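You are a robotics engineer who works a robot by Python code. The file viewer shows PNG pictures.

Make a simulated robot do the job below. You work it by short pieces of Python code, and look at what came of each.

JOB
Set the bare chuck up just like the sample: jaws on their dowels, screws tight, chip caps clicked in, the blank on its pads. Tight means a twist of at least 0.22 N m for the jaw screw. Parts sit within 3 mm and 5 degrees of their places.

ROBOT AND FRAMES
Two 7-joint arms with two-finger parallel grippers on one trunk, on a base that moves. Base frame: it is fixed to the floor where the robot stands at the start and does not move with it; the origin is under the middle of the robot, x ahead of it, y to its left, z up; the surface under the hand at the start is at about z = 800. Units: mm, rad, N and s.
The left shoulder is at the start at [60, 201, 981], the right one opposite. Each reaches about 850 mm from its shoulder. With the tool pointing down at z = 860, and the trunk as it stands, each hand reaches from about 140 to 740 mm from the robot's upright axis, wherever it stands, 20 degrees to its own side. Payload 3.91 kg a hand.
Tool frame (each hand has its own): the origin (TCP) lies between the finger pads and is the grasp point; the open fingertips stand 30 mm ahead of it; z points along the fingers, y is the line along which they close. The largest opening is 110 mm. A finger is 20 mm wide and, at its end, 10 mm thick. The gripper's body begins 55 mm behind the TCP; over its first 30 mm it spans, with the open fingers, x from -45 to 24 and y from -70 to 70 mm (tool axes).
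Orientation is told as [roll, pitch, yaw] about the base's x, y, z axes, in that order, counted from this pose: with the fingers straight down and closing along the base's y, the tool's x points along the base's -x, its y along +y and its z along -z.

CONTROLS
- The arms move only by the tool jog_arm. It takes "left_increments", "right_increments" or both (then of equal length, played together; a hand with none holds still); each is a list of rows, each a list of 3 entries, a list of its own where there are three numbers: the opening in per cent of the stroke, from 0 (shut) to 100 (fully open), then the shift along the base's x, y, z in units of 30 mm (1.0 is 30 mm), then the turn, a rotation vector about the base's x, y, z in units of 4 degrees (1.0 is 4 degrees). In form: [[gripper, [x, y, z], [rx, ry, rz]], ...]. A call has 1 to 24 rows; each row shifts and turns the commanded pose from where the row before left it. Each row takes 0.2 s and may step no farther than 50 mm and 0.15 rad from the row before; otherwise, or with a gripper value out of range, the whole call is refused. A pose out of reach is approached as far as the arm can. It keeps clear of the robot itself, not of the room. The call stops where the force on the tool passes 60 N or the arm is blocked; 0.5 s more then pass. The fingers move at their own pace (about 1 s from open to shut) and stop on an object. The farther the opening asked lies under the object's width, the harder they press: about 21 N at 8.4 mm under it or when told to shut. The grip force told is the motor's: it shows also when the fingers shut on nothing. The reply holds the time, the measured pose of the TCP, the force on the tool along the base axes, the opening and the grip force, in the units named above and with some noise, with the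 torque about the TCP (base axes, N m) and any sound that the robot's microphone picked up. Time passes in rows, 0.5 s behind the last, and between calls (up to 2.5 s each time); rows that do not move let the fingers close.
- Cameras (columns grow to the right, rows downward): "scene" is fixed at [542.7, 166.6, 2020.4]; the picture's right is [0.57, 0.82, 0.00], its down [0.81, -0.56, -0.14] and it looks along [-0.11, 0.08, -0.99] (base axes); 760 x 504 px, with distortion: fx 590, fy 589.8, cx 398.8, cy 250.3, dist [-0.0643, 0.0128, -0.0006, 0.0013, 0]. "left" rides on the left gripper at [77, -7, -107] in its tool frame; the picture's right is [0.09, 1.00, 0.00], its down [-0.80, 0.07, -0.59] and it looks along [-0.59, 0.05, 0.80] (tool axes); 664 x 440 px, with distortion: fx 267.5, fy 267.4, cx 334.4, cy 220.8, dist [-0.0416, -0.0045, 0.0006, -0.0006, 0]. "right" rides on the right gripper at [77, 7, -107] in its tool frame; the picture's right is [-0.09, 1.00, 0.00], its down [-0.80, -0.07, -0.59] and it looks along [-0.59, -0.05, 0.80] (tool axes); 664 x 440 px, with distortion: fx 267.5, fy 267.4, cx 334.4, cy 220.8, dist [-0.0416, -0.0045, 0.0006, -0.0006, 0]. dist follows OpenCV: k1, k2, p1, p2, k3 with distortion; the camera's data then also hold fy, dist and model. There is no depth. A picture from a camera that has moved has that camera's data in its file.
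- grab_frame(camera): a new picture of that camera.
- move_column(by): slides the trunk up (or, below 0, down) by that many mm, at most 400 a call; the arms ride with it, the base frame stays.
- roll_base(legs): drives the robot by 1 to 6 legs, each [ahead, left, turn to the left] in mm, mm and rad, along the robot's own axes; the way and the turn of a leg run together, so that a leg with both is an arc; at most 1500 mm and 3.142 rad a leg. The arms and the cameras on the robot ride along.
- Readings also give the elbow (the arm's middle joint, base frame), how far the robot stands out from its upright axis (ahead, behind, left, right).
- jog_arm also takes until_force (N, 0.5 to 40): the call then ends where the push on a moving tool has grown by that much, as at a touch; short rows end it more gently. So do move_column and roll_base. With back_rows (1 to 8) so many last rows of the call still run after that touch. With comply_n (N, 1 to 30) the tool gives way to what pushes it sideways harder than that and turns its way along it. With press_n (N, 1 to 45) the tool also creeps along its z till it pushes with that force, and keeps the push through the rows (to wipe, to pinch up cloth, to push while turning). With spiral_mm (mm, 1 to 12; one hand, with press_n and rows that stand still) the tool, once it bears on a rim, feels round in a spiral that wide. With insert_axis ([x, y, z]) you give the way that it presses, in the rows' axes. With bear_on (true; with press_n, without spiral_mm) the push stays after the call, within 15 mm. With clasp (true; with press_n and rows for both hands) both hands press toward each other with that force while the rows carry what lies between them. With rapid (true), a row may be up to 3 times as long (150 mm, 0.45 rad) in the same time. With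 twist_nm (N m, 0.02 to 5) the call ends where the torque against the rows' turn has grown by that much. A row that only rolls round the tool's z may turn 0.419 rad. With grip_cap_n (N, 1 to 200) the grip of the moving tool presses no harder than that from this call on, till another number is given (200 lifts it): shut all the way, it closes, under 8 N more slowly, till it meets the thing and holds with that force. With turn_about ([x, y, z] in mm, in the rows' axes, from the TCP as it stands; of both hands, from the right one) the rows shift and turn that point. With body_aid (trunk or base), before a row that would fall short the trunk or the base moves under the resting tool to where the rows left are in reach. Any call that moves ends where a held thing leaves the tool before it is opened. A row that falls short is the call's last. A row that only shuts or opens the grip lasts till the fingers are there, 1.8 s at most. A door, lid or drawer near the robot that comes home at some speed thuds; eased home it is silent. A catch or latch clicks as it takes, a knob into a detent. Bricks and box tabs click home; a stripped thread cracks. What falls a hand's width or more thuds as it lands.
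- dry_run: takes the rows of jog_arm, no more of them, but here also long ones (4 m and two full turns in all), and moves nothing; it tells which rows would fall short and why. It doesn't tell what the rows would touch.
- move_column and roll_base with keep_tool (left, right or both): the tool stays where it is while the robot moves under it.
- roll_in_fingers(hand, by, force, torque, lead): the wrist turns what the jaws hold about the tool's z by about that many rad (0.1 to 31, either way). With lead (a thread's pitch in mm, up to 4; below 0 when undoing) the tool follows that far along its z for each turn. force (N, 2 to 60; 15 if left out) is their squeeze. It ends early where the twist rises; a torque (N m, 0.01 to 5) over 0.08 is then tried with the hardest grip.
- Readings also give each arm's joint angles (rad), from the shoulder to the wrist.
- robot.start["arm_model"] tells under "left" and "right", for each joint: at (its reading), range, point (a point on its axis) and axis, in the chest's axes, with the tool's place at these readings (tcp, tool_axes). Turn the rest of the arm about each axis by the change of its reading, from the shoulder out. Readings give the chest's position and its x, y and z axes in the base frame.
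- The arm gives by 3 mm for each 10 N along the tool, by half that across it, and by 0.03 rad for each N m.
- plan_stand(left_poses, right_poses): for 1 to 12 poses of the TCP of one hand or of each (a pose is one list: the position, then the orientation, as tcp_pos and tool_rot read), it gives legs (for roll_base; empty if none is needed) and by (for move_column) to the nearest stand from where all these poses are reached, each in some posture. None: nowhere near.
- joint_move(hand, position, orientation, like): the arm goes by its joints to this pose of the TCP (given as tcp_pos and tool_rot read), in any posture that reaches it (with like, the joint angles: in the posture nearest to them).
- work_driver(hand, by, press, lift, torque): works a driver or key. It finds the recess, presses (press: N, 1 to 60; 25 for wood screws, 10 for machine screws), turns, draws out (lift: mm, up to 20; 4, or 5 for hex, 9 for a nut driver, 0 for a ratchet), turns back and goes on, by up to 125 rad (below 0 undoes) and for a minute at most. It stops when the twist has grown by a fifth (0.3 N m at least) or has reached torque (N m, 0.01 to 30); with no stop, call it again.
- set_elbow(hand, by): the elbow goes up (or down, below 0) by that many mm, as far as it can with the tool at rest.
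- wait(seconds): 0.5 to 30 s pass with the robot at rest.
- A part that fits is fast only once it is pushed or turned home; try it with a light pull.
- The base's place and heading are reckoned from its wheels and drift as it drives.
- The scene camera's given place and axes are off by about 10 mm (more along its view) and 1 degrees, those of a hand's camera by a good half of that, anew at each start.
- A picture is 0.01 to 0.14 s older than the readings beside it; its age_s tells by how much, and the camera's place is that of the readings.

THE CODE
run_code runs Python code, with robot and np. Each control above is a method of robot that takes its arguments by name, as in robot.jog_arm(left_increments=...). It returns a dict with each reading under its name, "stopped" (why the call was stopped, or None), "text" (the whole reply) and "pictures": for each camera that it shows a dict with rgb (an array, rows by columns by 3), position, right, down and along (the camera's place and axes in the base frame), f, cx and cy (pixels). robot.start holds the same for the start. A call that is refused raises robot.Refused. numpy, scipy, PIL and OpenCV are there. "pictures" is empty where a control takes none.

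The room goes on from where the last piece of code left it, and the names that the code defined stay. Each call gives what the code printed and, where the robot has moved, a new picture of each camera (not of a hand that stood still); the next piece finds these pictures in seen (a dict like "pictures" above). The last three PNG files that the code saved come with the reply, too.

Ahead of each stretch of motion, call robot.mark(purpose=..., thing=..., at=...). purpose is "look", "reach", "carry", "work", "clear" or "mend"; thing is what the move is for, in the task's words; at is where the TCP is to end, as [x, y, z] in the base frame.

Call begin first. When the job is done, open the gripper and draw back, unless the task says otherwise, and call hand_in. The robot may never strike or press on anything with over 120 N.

Request:
begin()

```text
The code runs in /workdir/runs/start0.
time_s: 0.0
left_tcp_pos: [362.4, 259.5, 1154.1]
left_tool_rot: [0.0, 0.0, 0.0]
left_contact_force: [-1.1, -0.7, 0.0]
left_ft_torque: [-0.01, -0.01, 0.0]
left_gripper_width: 110.1
left_finger_force: 0.0
left_joint angles: [-0.187, 0.003, 0.061, 1.445, -0.346, 1.77, 0.192]
left_elbow: [60.9, 317.8, 1299.5]
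right_tcp_pos: [374.0, -45.1, 1121.0]
right_tool_rot: [0.001, 0.001, 0.001]
right_contact_force: [-0.5, 0.5, -1.0]
right_ft_torque: [-0.03, -0.01, -0.01]
right_gripper_width: 109.9
right_finger_force: 0.0
right_joint angles: [-0.745, 0.309, -0.056, 1.428, -0.251, 1.632, 0.703]
right_elbow: [136.0, -245.4, 1306.6]
trunk travel left (down, up): [-425.0, 165.0]
robot x, y, heading: [-1.7, 1.3, 0.0]
stands out: [427.0, 287.0, 386.0, 321.0]
chest position: [1.9, 0.2, 980.9]
chest axes: [[1.0, 0.0, -0.0012], [0.0, 1.0, -0.0005], [0.0012, 0.0005, 1.0]]
at 0 s; pictures: scene, right, left
```

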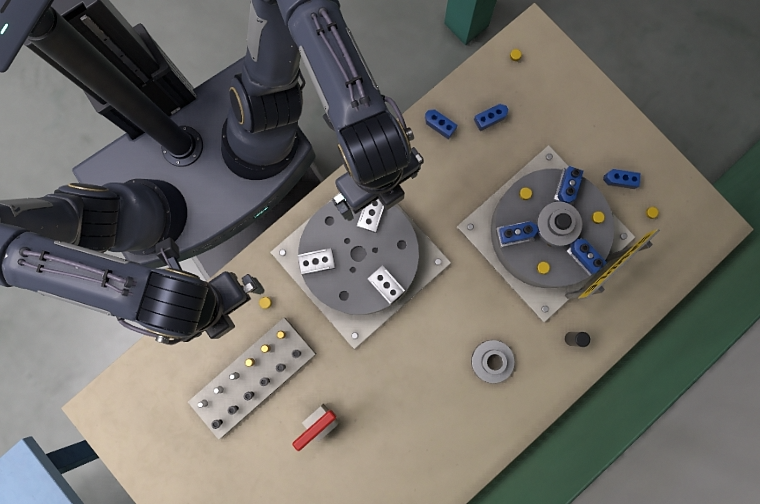

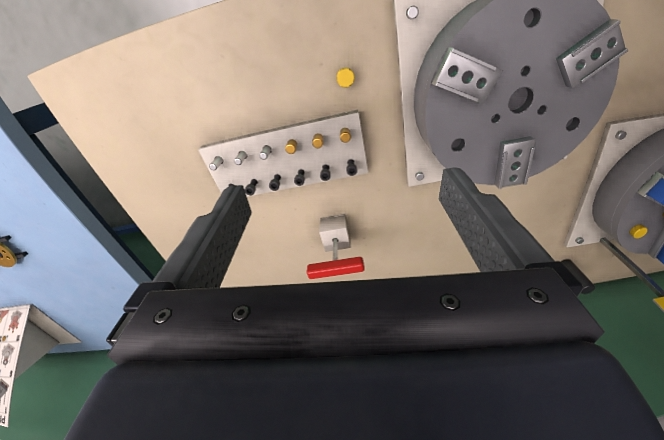

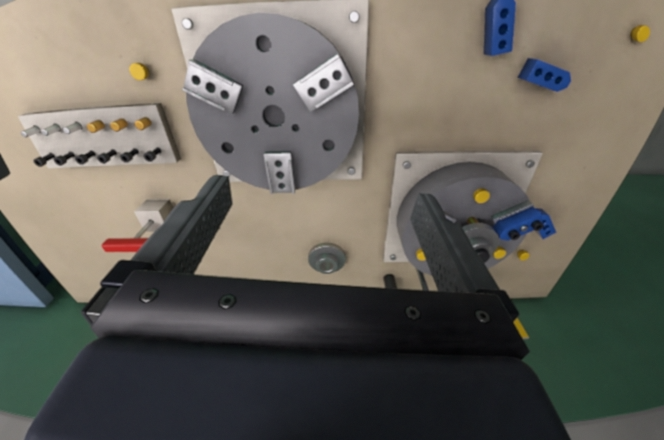

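```python
import cv2, numpy as np, os
from PIL import Image
print(robot.start.keys())
for k,v in robot.start['pictures'].items():
    print(k,{a:(b if a!='rgb' else b.shape) for a,b in v.items()})
print(robot.start['arm_model'])
def crop(img,box,s,name):
    x0,y0,x1,y1=box
    c=cv2.resize(img[y0:y1,x0:x1],None,fx=s,fy=s,interpolation=cv2.INTER_CUBIC)
    Image.fromarray(c).save(name)
P0=robot.start['pictures']
fr=[robot.grab_frame(camera='scene') for i in range(8)]
print(fr[0].keys())
print(os.getcwd(), os.listdir('.'))
```

```text
dict_keys(['stopped', 'text', 'time_s', 'left_tcp_pos', 'left_tool_rot', 'left_contact_force', 'left_ft_torque', 'left_gripper_width', 'left_finger_force', 'left_joint angles', 'left_elbow', 'right_tcp_pos', 'right_tool_rot', 'right_contact_force', 'right_ft_torque', 'right_gripper_width', 'right_finger_force', 'right_joint angles', 'right_elbow', 'trunk travel left (down, up)', 'robot x, y, heading', 'stands out', 'chest position', 'chest axes', 'pictures', 'arm_model'])
scene {'position': array([ 542.7,  166.6, 2020.4]), 'right': array([0.5698, 0.8218, 0.    ]), 'down': array([ 0.814 , -0.5644, -0.1371]), 'along': array([-0.1127,  0.0781, -0.9906]), 'f': 590.0, 'cx': 398.8, 'cy': 250.3, 'fy': 589.8, 'dist': array([-0.0643,  0.0128, -0.0006,  0.0013,  0.    ]), 'model': 'radial', 'age_s': 0.107, 'rgb': (504, 760, 3)}
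right {'position': array([ 296.4,  -37.3, 1228.2]), 'right': array([ 8.690e-02,  9.962e-01, -2.000e-04]), 'down': array([ 0.8019, -0.0699,  0.5933]), 'along': array([ 0.5911, -0.0517, -0.805 ]), 'f': 267.5, 'cx': 334.4, 'cy': 220.8, 'fy': 267.4, 'dist': array([-0.0416, -0.0045,  0.0006, -0.0006,  0.    ]), 'model': 'radial', 'age_s': 0.047, 'rgb': (440, 664, 3)}
left {'position': array([ 286.1,  252.3, 1264.1]), 'right': array([-8.740e-02,  9.962e-01, -8.000e-04]), 'down': array([0.8015, 0.0708, 0.5938]), 'along': array([ 0.5916,  0.0513, -0.8046]), 'f': 267.5, 'cx': 334.4, 'cy': 220.8, 'fy': 267.4, 'dist': array([-0.0416, -0.0045,  0.0006, -0.0006,  0.    ]), 'model': 'radial', 'age_s': 0.03, 'rgb': (440, 664, 3)}
{'left': {'at': [-0.18727, 0.00367, 0.06126, 1.44496, -0.34627, 1.77011, 0.19268], 'range': [[-2.25147, 2.25147], [-1.46608, 2.05949], [-2.56563, 2.56563], [0.03491, 2.6529], [-2.86234, 2.86234], [-2.00713, 2.00713], [-3.00197, 3.00197]], 'point': [[59.0, 145.8, -150.8], [58.8, 200.9, 0.4], [59.1, 235.6, 95.7], [59.6, 316.5, 318.0], [155.7, 297.7, 337.9], [359.7, 257.9, 380.2], [359.8, 257.9, 310.2]], 'axis': [[-0.0011, 0.3424, 0.9396], [0.1866, 0.9231, -0.3362], [-0.0025, -0.3418, -0.9398], [0.2464, 0.9106, -0.3318], [-0.9618, 0.1877, -0.1992], [0.1914, 0.9815, 0.0008], [-0.0014, -0.0005, 1.0]], 'slides': [False, False, False, False, False, False, False], 'tcp': [360.0, 258.0, 175.2], 'tool_axes': [[-1.0, -0.0001, -0.0014], [-0.0001, 1.0, 0.0005], [0.0014, 0.0005, -1.0]]}, 'right': {'at': [-0.74578, 0.30823, -0.05655, 1.42785, -0.25133, 1.63153, 0.70319], 'range': [[-2.25147, 2.25147], [-1.46608, 2.05949], [-2.56563, 2.56563], [0.03491, 2.6529], [-2.86234, 2.86234], [-2.00713, 2.00713], [-3.00197, 3.00197]], 'point': [[59.0, -146.6, -151.0], [58.8, -201.9, 0.2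], [81.3, -215.5, 98.1], [133.7, -247.1, 326.7], [209.7, -182.7, 332.9], [371.2, -45.8, 346.1], [371.4, -45.8, 276.1]], 'axis': [[0.0011, 0.3434, -0.9392], [-0.6788, 0.6899, 0.2514], [0.2216, -0.1339, 0.9659], [-0.6382, 0.729, 0.2475], [0.7613, 0.6454, 0.0623], [-0.6466, 0.7628, -0.0008], [0.0017, 0.0004, -1.0]], 'slides': [False, False, False, False, False, False, False], 'tcp': [371.6, -45.7, 141.1], 'tool_axes': [[-1.0, 0.0001, -0.0017], [0.0001, 1.0, 0.0004], [0.0017, 0.0004, -1.0]]}}
dict_keys(['stopped', 'text', 'taken', 'pictures'])
/workdir/runs/start0 ['now.json', '.link', '.new', '.mark', '.shown', 'printed.txt', 'pics']
at 0 s; pictures: none, as the robot has not moved
```

```python
def avg(cam,n=8):
    fr=[robot.grab_frame(camera=cam)['pictures'][cam] for i in range(n)]
    p=dict(fr[-1]); p['rgb']=np.mean([f['rgb'].astype(float) for f in fr],0).round().astype(np.uint8)
    for k in ['position','right','down','along']:
        p[k]=np.mean([f[k] for f in fr],0)
    return p
S0=avg('scene',12); R0=avg('right',8); L0=avg('left',8)
crop(S0['rgb'],(450,135,670,335),5,'a.png')
crop(S0['rgb'],(260,170,460,360),5,'b.png')
crop(S0['rgb'],(180,280,360,460),5,'c.png')
```

```text
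at 0 s; pictures: a.png, b.png, c.png
```

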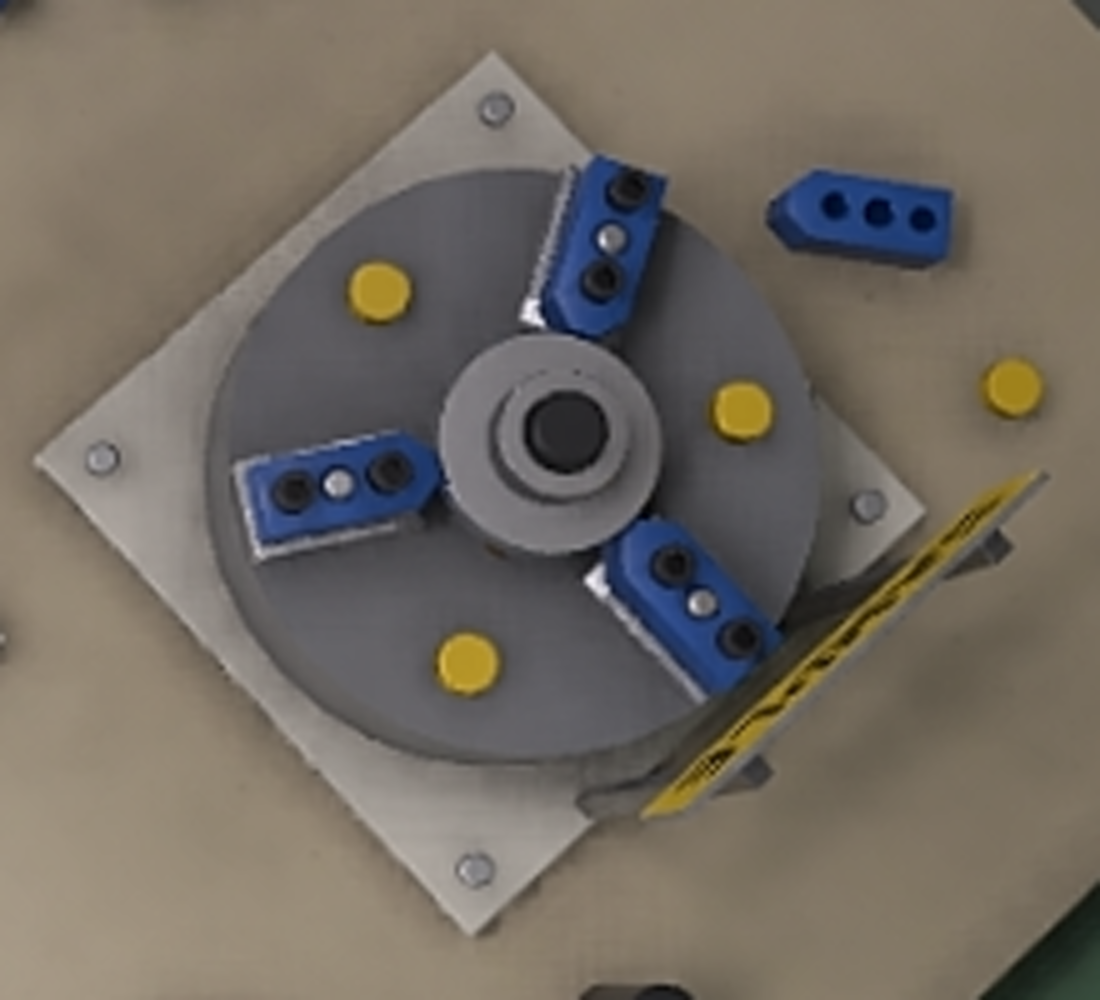

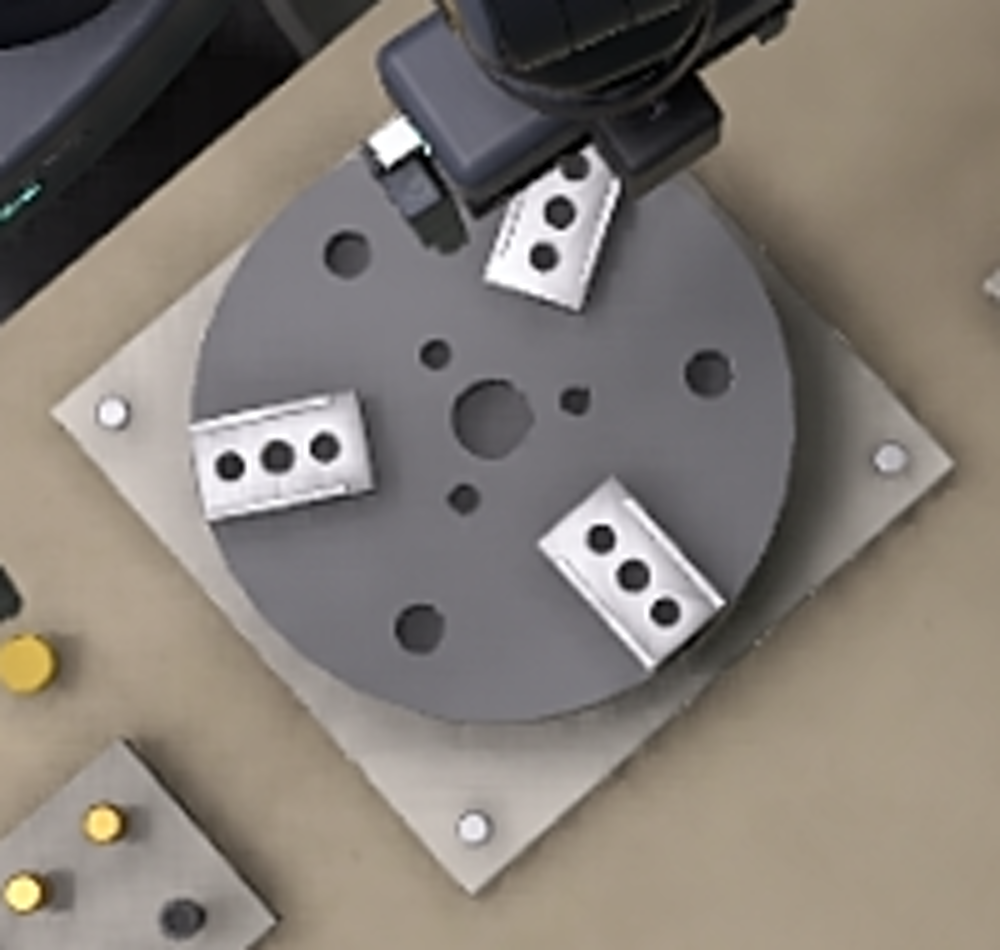

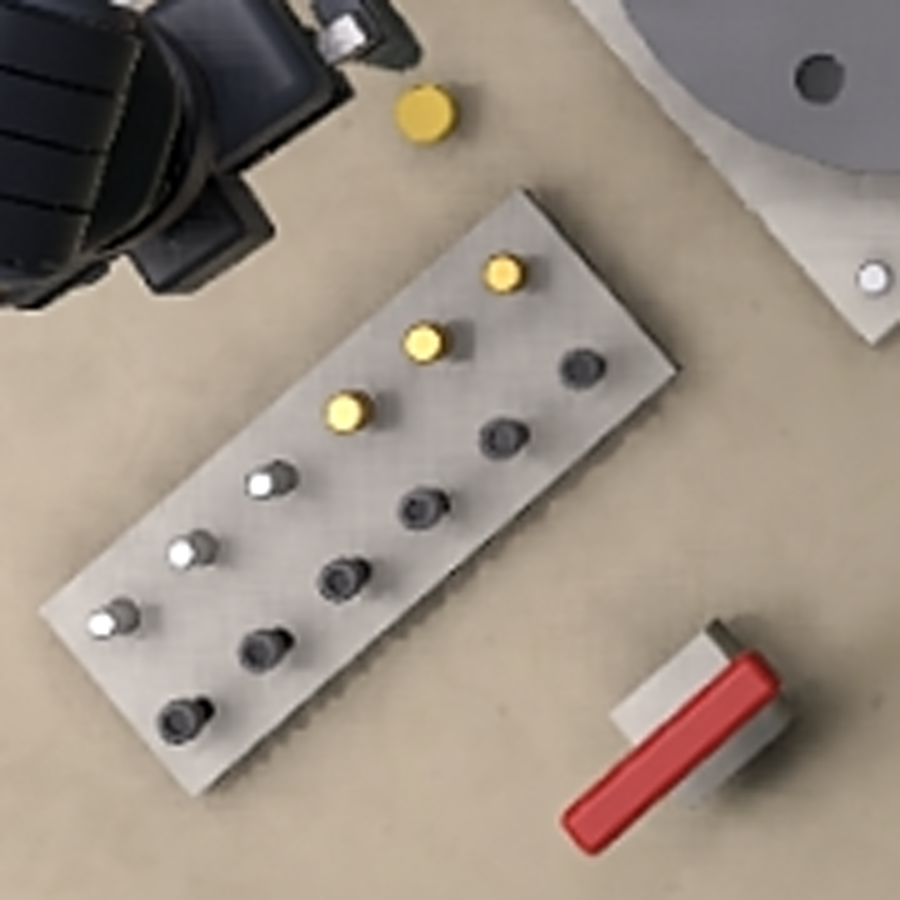

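```python
crop(R0['rgb'],(180,50,400,300),5,'a.png')
crop(R0['rgb'],(390,0,664,260),4,'b.png')
crop(L0['rgb'],(290,0,664,340),3.5,'c.png')
```

```text
at 0 s; pictures: a.png, b.png, c.png
```

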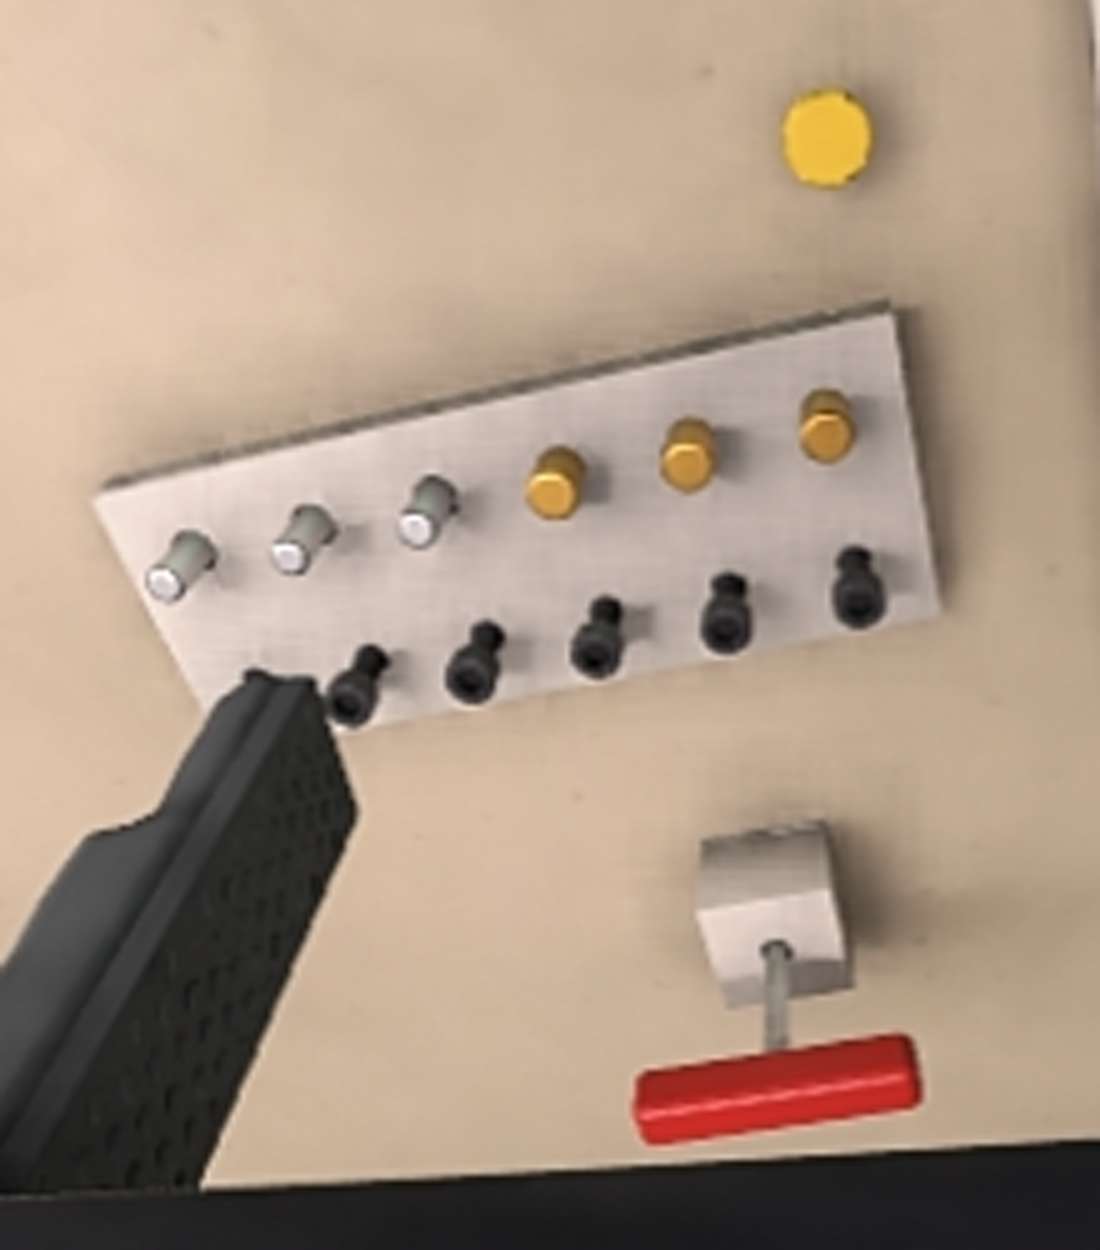

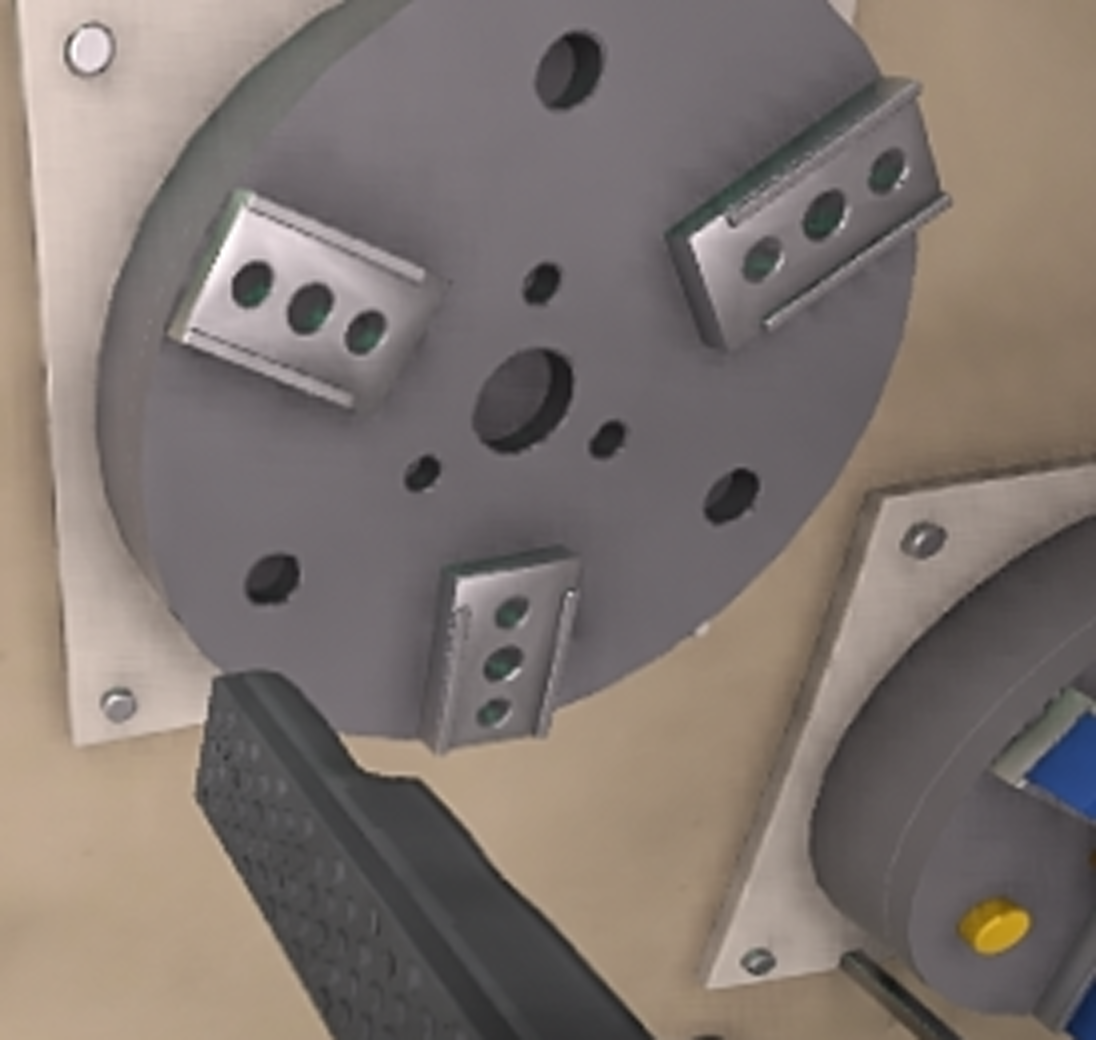

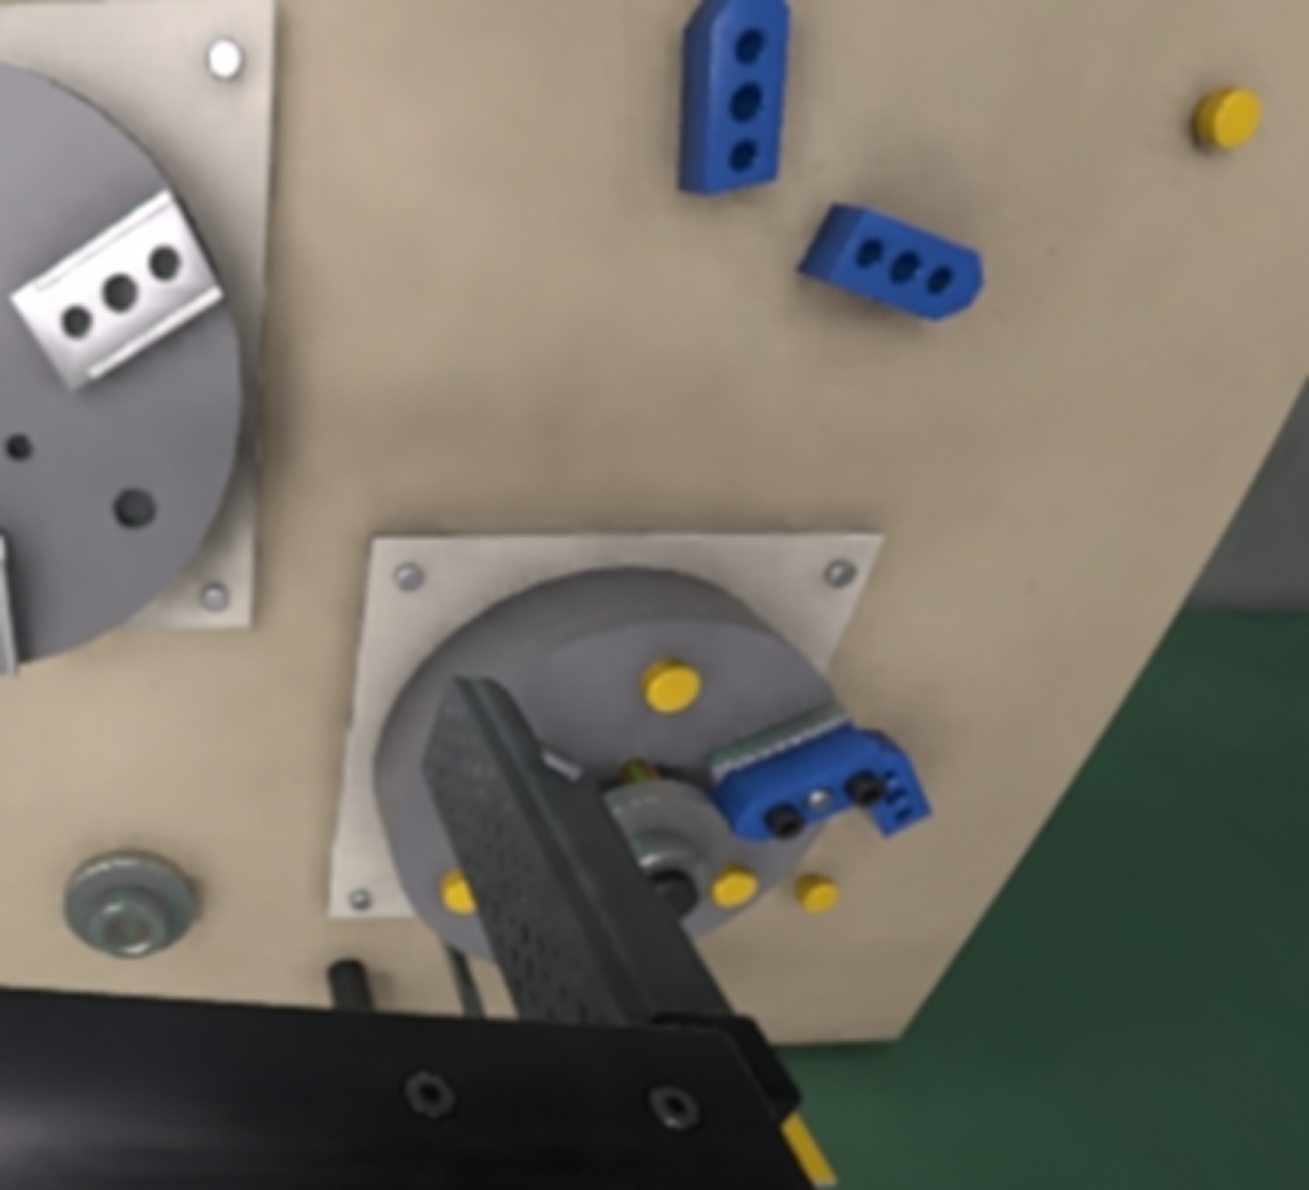

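```python
crop(S0['rgb'],(455,300,615,400),7,'a.png')
crop(S0['rgb'],(410,30,540,150),8,'b.png')
crop(L0['rgb'],(0,0,380,280),3.5,'c.png')
```

```text
at 0 s; pictures: a.png, b.png, c.png
```

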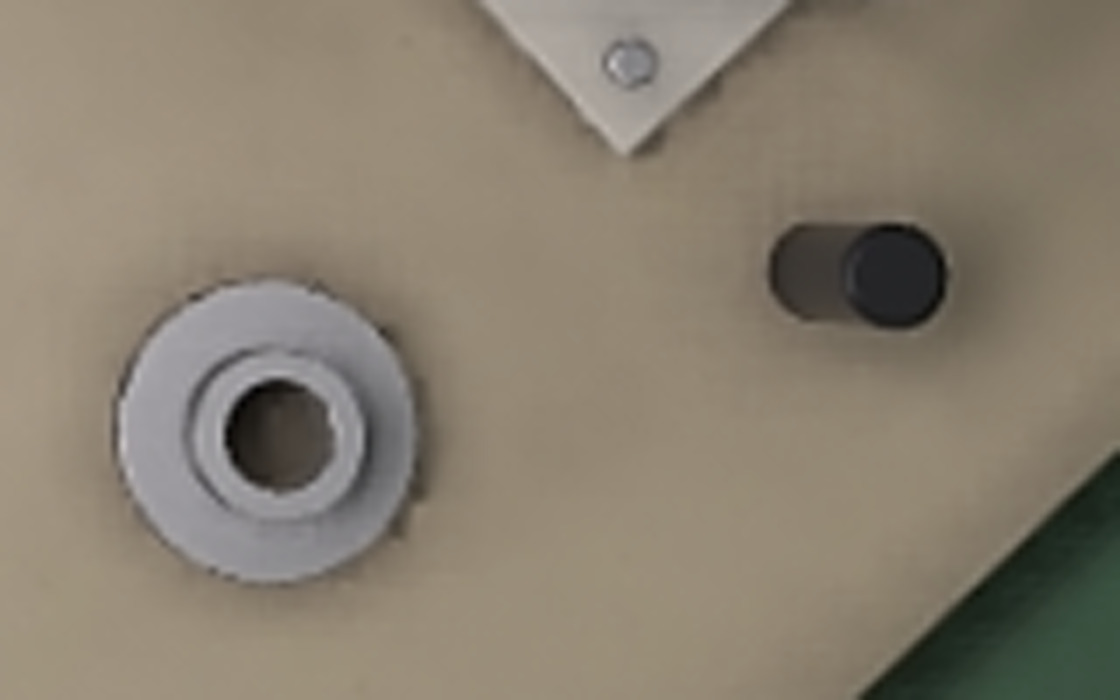

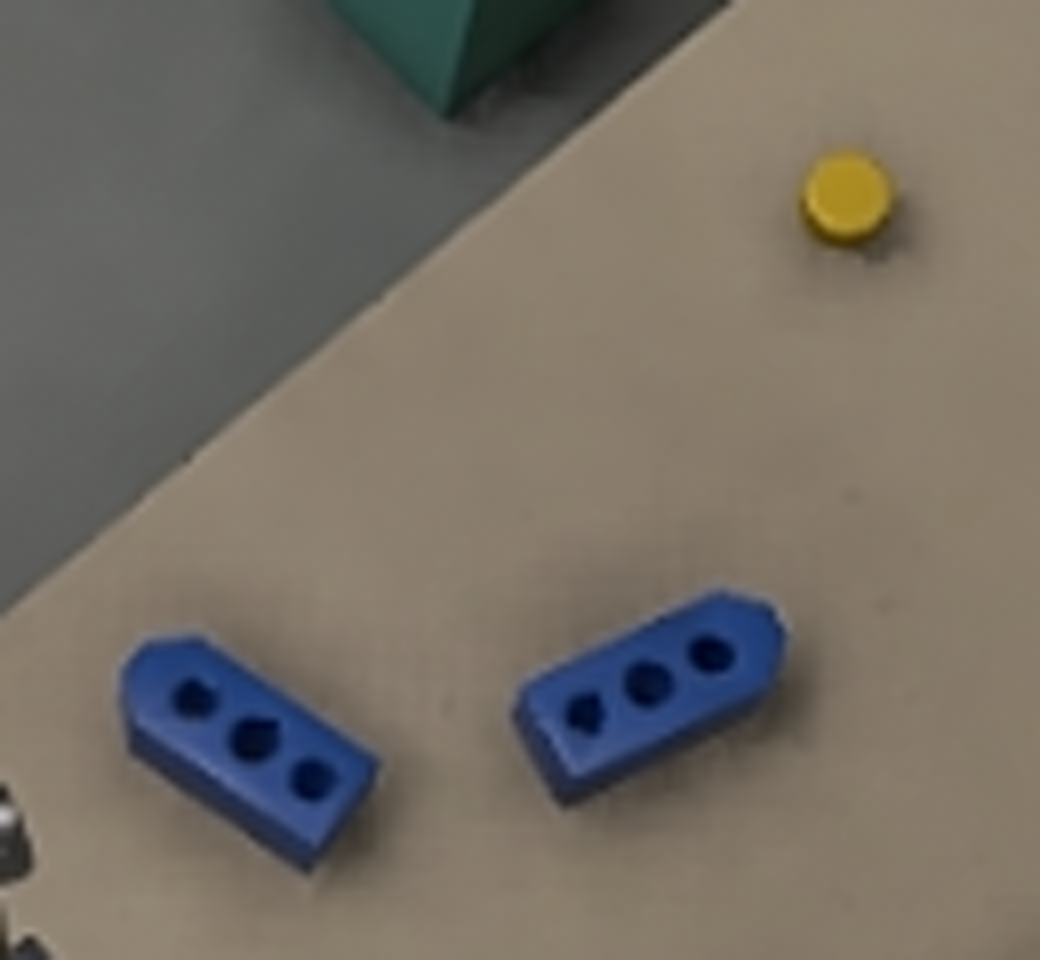

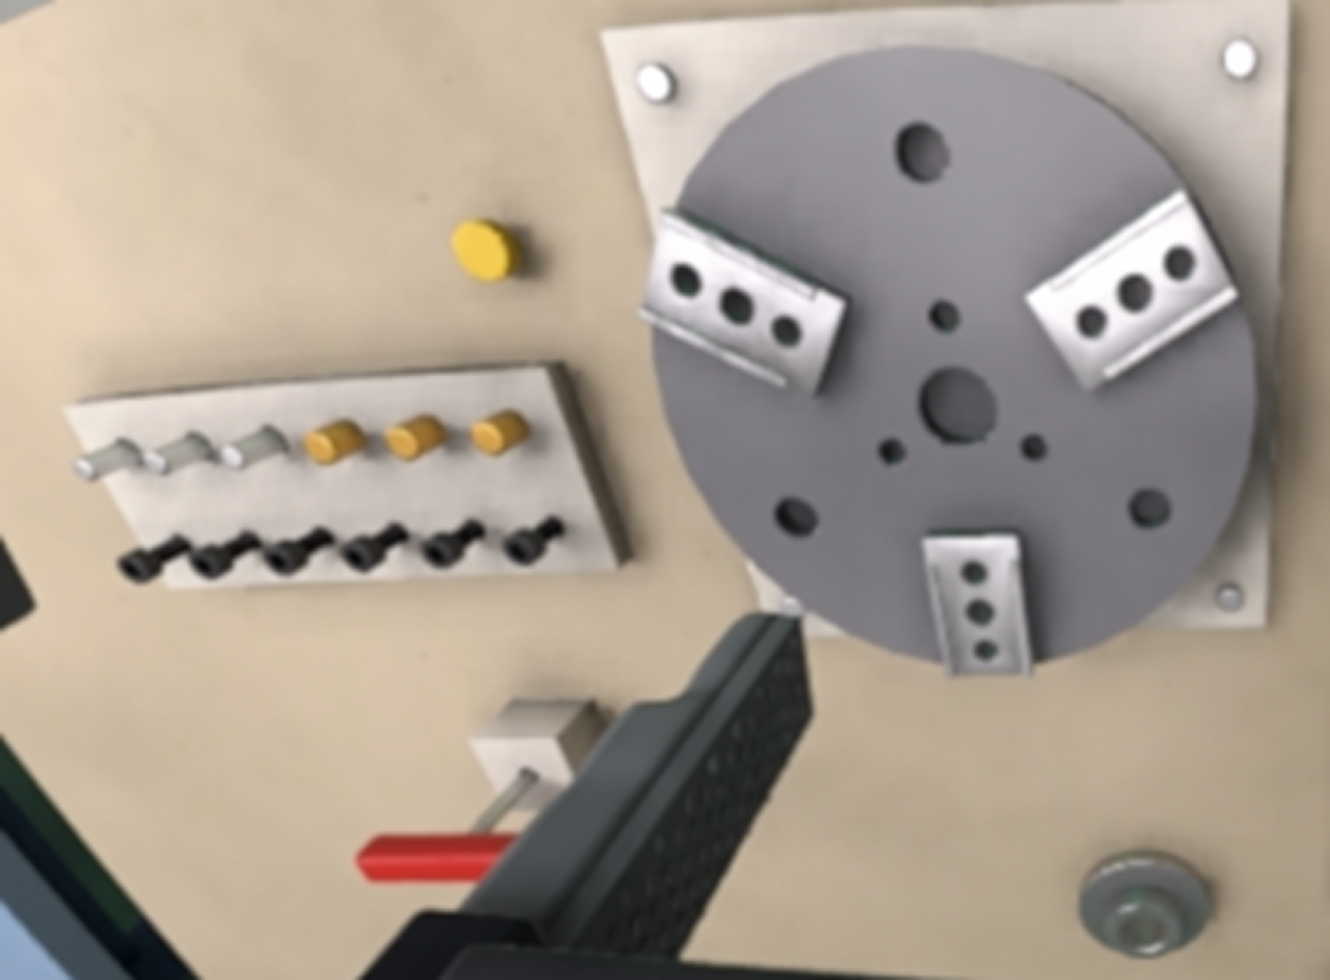

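```python
from scipy.spatial.transform import Rotation as Rot
from scipy.optimize import least_squares
np.set_printoptions(precision=2,suppress=True,linewidth=160)
def camR(p):
    M=np.array([p['right'],p['down'],p['along']],float).T
    u,s,vt=np.linalg.svd(M); return u@vt
def Kof(p): return np.array([[p['f'],0,p['cx']],[0,p['fy'],p['cy']],[0,0,1.]])
def proj(p,X):
    X=np.atleast_2d(np.array(X,float)); c=(X-p['position'])@camR(p)
    x=c[:,0]/c[:,2]; y=c[:,1]/c[:,2]; k1,k2,p1,p2,k3=p['dist']; r2=x*x+y*y
    d=1+k1*r2+k2*r2*r2+k3*r2**3
    xd=x*d+2*p1*x*y+p2*(r2+2*x*x); yd=y*d+p1*(r2+2*y*y)+2*p2*x*y
    return np.stack([p['f']*xd+p['cx'],p['fy']*yd+p['cy']],1)
def ray(p,uv):
    uv=np.atleast_2d(np.array(uv,float))
    xd=(uv[:,0]-p['cx'])/p['f']; yd=(uv[:,1]-p['cy'])/p['fy']; x=xd.copy(); y=yd.copy(); k1,k2,p1,p2,k3=p['dist']
    for i in range(30):
        r2=x*x+y*y; d=1+k1*r2+k2*r2*r2+k3*r2**3
        x,y=(xd-2*p1*x*y-p2*(r2+2*x*x))/d,(yd-p1*(r2+2*y*y)-2*p2*x*y)/d
    v=np.stack([x,y,np.ones_like(x)],1)@camR(p).T
    return v/np.linalg.norm(v,axis=1,keepdims=True)
def atz(p,uv,z):
    v=ray(p,uv); t=(z-p['position'][2])/v[:,2]
    return p['position']+v*t[:,None]
def tri(obs):
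    A=np.zeros((3,3)); b=np.zeros(3)
    for p,uv in obs:
        v=ray(p,uv)[0]; M=np.eye(3)-np.outer(v,v); A+=M; b+=M@p['position']
    return np.linalg.solve(A,b)
def un(xy,x0,y0,s): return np.array([(xy[0]+.5)/s-.5+x0,(xy[1]+.5)/s-.5+y0])
def corr(p,d):
    q=dict(p); R=camR(p); q['position']=p['position']+R@d[:3]; R2=R@Rot.from_rotvec(d[3:]).as_matrix()
    q['right'],q['down'],q['along']=R2.T; return q
O={}
def add(cam,x0,y0,s,**k):
    for n,xy in k.items(): O.setdefault(n,{})[cam]=un(xy,x0,y0,s)
add('S',260,170,5,ctr=(492,418),p0=(435,354),p1=(574,400),p2=(464,498),c0=(347,253),c1=(708,374),c2=(419,629),
 Ao=(230,466),Am=(277,456),Ai=(324,447),Bm=(559,212),Bi=(543,257),Ci=(600,538),Cm=(632,575),Co=(664,611),b0=(113,412),b2=(889,458),b3=(473,829),k0=(51,412),k2=(955,463),k3=(473,893))
add('R',390,0,4,ctr=(522,400),p0=(541,283),p1=(607,438),p2=(422,473),c0=(569,70),c1=(731,495),c2=(272,578),
 Ao=(252,284),Am=(310,308),Ai=(365,332),Bo=(888,170),Bm=(826,214),Bi=(762,259),Ci=(511,612),Cm=(502,663),Co=(493,712),b0=(90,48),b3=(118,704),k3=(75,744),sb0=(923,540),sb3=(758,962),sc2=(1001,927),sk0=(884,497),sk3=(707,987))
add('L',0,0,3.5,ctr=(957,404),p0=(944,315),p1=(1033,447),p2=(891,451),c0=(922,152),c1=(1149,508),c2=(796,516),
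 Ao=(685,280),Am=(736,305),Ai=(786,330),Bo=(1178,262),Bm=(1134,292),Bi=(1091,321),Ci=(974,572),Cm=(980,611),Co=(985,650),b0=(656,83),b1=(1239,58),b2=(1229,596),k0=(601,33),k2=(1266,625),
 cap0=(482,250),d0=(85,468),d1=(157,463),d2=(233,457),q0=(321,448),q1=(403,442),q2=(487,437),s0=(136,567),s1=(207,564),s2=(281,560),s3=(359,556),s4=(439,552),s5=(520,548),r0=(64,407),r1=(549,367),r2=(617,568),kh=(526,776),blank=(1141,932))
add('S',180,280,5,cap0=(425,113),d0=(101,624),d1=(181,554),d2=(260,484),q0=(344,412),q1=(423,343),q2=(502,274),s0=(180,722),s1=(261,651),s2=(341,580),s3=(421,509),s4=(501,439),s5=(581,369),r0=(40,611),r1=(522,189),r2=(677,372),r3=(196,797))
add('R',180,50,5,cap0=(826,138),d0=(165,583),d1=(289,556),d2=(417,529),q0=(553,493),q1=(687,465),q2=(826,436),s1=(348,705),s2=(471,681),s3=(596,656),s4=(726,631),s5=(859,605),r0=(93,497),r1=(893,313),r2=(941,613),kh=(777,950))
add('S',450,135,5,sb0=(101,458),sb1=(496,108),sb3=(475,870),sc0=(380,292),sc1=(743,410),sc2=(468,663),cap2=(1014,387),sk0=(35,460),sk1=(492,51),sk3=(472,936),sBo=(628,188),sBm=(611,238),sBi=(602,282),J2i=(835,206),J2m=(879,212),J2o=(923,218),spost=(567,431))
add('L',290,0,3.5,sb0=(408,577),sb1=(839,573),sb3=(360,899),sc0=(673,688),sc1=(735,888),cap2=(818,894),sk0=(373,539),sk1=(884,536),sk3=(329,916),sBo=(866,791),sBm=(820,799),sBi=(786,823),J2m=(896,797),J2o=(903,814),cap1=(1231,118),
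 J0i=(749,46),J0m=(745,102),J0o=(742,155),J1o=(870,253),J1m=(905,267),J1i=(939,280))
add('S',410,30,8,cap1=(848,194),J0i=(194,699),J0m=(254,740),J0o=(313,779),J1o=(586,713),J1m=(648,684),J1i=(711,654))
add('S',455,300,7,blank=(279,436))
C0={'S':S0,'R':R0,'L':L0}
names=[n for n in O if len(O[n])>1]
X0=np.array([tri([(C0[c],uv) for c,uv in O[n].items()]) for n in names])
def res(x):
    cs={c:corr(C0[c],x[6*i:6*i+6]) for i,c in enumerate('SRL')}
    X=x[18:].reshape(-1,3); r=[]
    for c in 'SRL':
        idx=[i for i,n in enumerate(names) if c in O[n]]
        r.append(((proj(cs[c],X[idx])-np.array([O[names[i]][c] for i in idx]))/0.3).ravel())
    r.append(x[:3]/[7,7,12]); r.append(x[3:6]/0.012)
    for i in (1,2): r.append(x[6*i:6*i+3]/3.5); r.append(x[6*i+3:6*i+6]/0.006)
    return np.concatenate(r)
sol=least_squares(res,np.r_[np.zeros(18),X0.ravel()],loss='soft_l1',x_scale='jac')
print(sol.cost, np.std(sol.fun)*.3)
for i in range(3): print(sol.x[6*i:6*i+3],np.degrees(sol.x[6*i+3:6*i+6]))
W=dict(zip(names,sol.x[18:].reshape(-1,3)))
for n in names: print(n,W[n],list(O[n]))
```

```text
28.75006863860747 0.13693373892525829
[-2.99  5.89 -0.65] [-0.66  0.21  0.23]
[0.96 0.99 1.64] [-0.24 -0.93  0.22]
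[ 0.64 -1.45 -2.26] [ 0.34  0.33 -0.45]
ctr [388.99 177.94 884.53] ['S', 'R', 'L']
p0 [356.13 174.12 885.54] ['S', 'R', 'L']
p1 [402.15 208.03 885.63] ['S', 'R', 'L']
p2 [408.94 151.14 886.1 ] ['S', 'R', 'L']
c0 [303.85 168.27 885.4 ] ['S', 'R', 'L']
c1 [423.19 256.58 885.  ] ['S', 'R', 'L']
c2 [440.14 108.97 885.88] ['S', 'R', 'L']
Ao [349.03  84.93 899.01] ['S', 'R', 'L']
Am [356.22 101.97 898.94] ['S', 'R', 'L']
Ai [363.6  118.83 898.45] ['S', 'R', 'L']
Bm [339.71 244.52 897.84] ['S', 'R', 'L']
Bi [350.83 229.64 897.66] ['S', 'R', 'L']
Ci [453.04 185.39 897.79] ['S', 'R', 'L']
Cm [471.34 187.52 897.74] ['S', 'R', 'L']
Co [489.8  189.45 898.32] ['S', 'R', 'L']
b0 [290.69  53.57 828.85] ['S', 'R', 'L']
b2 [487.34 301.91 825.73] ['S', 'L']
b3 [513.74  78.63 827.58] ['S', 'R']
k0 [275.39  32.18 823.18] ['S', 'L']
k2 [504.26 323.8  820.69] ['S', 'L']
k3 [534.72  63.57 821.43] ['S', 'R']
Bo [328.63 259.12 897.93] ['R', 'L']
sb0 [467.35 398.35 824.72] ['R', 'S', 'L']
sb3 [690.85 424.54 824.01] ['R', 'S', 'L']
sc2 [616.72 455.32 891.73] ['R', 'S']
sk0 [450.99 377.2  820.17] ['R', 'S', 'L']
sk3 [711.84 409.12 819.13] ['R', 'S', 'L']
cap0 [355.4  -32.57 829.41] ['L', 'S', 'R']
d0 [ 452.84 -243.16  855.28] ['L', 'S', 'R']
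d1 [ 448.31 -202.11  855.5 ] ['L', 'S', 'R']
d2 [ 443.62 -161.28  855.66] ['L', 'S', 'R']
q0 [ 438.6  -119.98  850.94] ['L', 'S', 'R']
q1 [433.86 -79.58 850.74] ['L', 'S', 'R']
q2 [428.98 -38.92 851.23] ['L', 'S', 'R']
s0 [ 501.64 -236.86  859.64] ['L', 'S']
s1 [ 497.28 -195.97  860.22] ['L', 'S', 'R']
s2 [ 492.38 -155.    860.53] ['L', 'S', 'R']
s3 [ 487.66 -114.37  860.01] ['L', 'S', 'R']
s4 [482.91 -73.58 859.9 ] ['L', 'S', 'R']
s5 [477.98 -32.88 860.41] ['L', 'S', 'R']
r0 [ 432.51 -269.65  829.73] ['L', 'S', 'R']
r1 [403.03 -17.12 827.33] ['L', 'S', 'R']
r2 [498.66  -6.49 830.11] ['L', 'S', 'R']
kh [613.05 -71.   859.37] ['L', 'R']
blank [715.48 275.98 843.09] ['L', 'S']
sb1 [441.19 622.7  823.15] ['S', 'L']
sc0 [480.26 513.77 893.11] ['S', 'L']
sc1 [599.62 603.11 892.87] ['S', 'L']
cap2 [661.27 731.85 820.3 ] ['S', 'L']
sk1 [419.86 637.3  821.54] ['S', 'L']
sBo [504.76 604.53 928.72] ['S', 'L']
sBm [515.82 590.34 922.47] ['S', 'L']
sBi [527.36 575.21 928.14] ['S', 'L']
J2m [569.   723.81 834.95] ['S', 'L']
J2o [581.97 738.13 833.13] ['S', 'L']
cap1 [218.38 701.67 822.99] ['L', 'S']
J0i [236.85 470.67 836.67] ['L', 'S']
J0m [254.28 477.68 834.33] ['L', 'S']
J0o [271.61 484.3  833.63] ['L', 'S']
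J1o [297.88 553.25 835.3 ] ['L', 'S']
J1m [300.72 571.31 835.38] ['L', 'S']
J1i [303.29 590.25 834.06] ['L', 'S']
at 0 s; pictures: none, as the robot has not moved
```

```python
dS,dR,dL=[sol.x[6*i:6*i+6].copy() for i in range(3)]
Sc,Rc,Lc=corr(S0,dS),corr(R0,dR),corr(L0,dL)
print('table',atz(Sc,[(62,408),(535,3),(753,229),(470,503)],811))
for z in (700,800): print('plate',z,atz(Sc,[(200,255),(260,222),(315,165),(73,175),(225,50)],z))
print('post',atz(Sc,[un((818,271),455,300,7)],811), [atz(Sc,[un((897,276),455,300,7)],z) for z in (870,880,890,900)])
print('blank',atz(Sc,[un((266,431),455,300,7)],822),atz(Sc,[un((279,436),455,300,7)],843))
hk=tri([(Sc,un((670,753),180,280,5)),(Rc,un((780,1105),180,50,5))]); print('key handle',hk)
print(atz(Sc,[un((578,838),180,280,5),un((765,668),180,280,5)],hk[2]))
print('sign',[atz(Sc,[un((645,818),450,135,5),un((1040,470),450,135,5)],z) for z in (950,1000,1050)])
print('sign post base',atz(Sc,[un((585,803),450,135,5)],811),tri([(Sc,un((585,803),450,135,5)),(Rc,un((848,960),390,0,4))]))
fr=[robot.grab_frame(camera='right')['pictures']['right'] for i in range(6)]
for f in fr: print(f['position'],f['along']*1000,f['right']*1000)
def ortho(p,z,x0,x1,y0,y1,s=3):
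    xs=np.arange(x1,x0,-1/s); ys=np.arange(y1,y0,-1/s)
    Y,X=np.meshgrid(ys,xs); uv=proj(p,np.stack([X.ravel(),Y.ravel(),np.full(X.size,z)],1)).astype(np.float32)
    return cv2.remap(p['rgb'],uv[:,0].reshape(X.shape),uv[:,1].reshape(X.shape),cv2.INTER_CUBIC)
Image.fromarray(ortho(Sc,811,-400,900,-600,900,0.9)).save('a.png')
crop(R0['rgb'],(0,220,120,440),4,'b.png')
```

```text
table [[ 293.86 -500.78  811.  ]
 [ 142.8   815.12  811.  ]
 [ 816.05  893.62  811.  ]
 [ 917.57   77.23  811.  ]]
plate 700 [[ 161.33 -116.05  700.  ]
 [ 176.69   38.16  700.  ]
 [ 138.18  215.4   700.  ]
 [-171.38 -263.39  700.  ]
 [-221.83  196.1   700.  ]]
plate 800 [[ 190.46  -95.09  800.  ]
 [ 204.65   47.44  800.  ]
 [ 169.06  211.26  800.  ]
 [-117.05 -231.26  800.  ]
 [-163.68  193.42  800.  ]]
post [[772.86 436.51 811.  ]] [array([[775.7 , 440.32, 870.  ]]), array([[773.7 , 437.89, 880.  ]]), array([[771.7 , 435.46, 890.  ]]), array([[769.71, 433.03, 900.  ]])]
blank [[715.29 276.38 822.  ]] [[715.57 276.54 843.  ]]
key handle [614.55 -70.12 933.18]
[[ 620.58 -115.05  933.18]
 [ 609.29  -25.52  933.18]]
sign [array([[696.41, 459.06, 950.  ],
       [679.13, 658.8 , 950.  ]]), array([[ 689.37,  445.13, 1000.  ],
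       [ 672.9 ,  635.53, 1000.  ]]), array([[ 682.34,  431.19, 1050.  ],
       [ 666.68,  612.26, 1050.  ]])]
sign post base [[696.66 481.12 811.  ]] [695.69 477.54 822.81]
[ 296.4  -37.3 1228.2] [ 591.1  -51.7 -805. ] [ 86.9 996.2  -0.2]
[ 296.4  -37.3 1228.2] [ 591.1  -51.7 -805. ] [ 86.9 996.2  -0.2]
[ 296.4  -37.3 1228.2] [ 591.1  -51.7 -805. ] [ 86.9 996.2  -0.2]
[ 296.4  -37.3 1228.2] [ 591.1  -51.7 -805. ] [ 86.9 996.2  -0.2]
[ 296.4  -37.3 1228.2] [ 591.1  -51.7 -805. ] [ 86.9 996.2  -0.2]
[ 296.4  -37.3 1228.2] [ 591.1  -51.7 -805. ] [ 86.9 996.2  -0.2]
at 0 s; pictures: a.png, b.png
```

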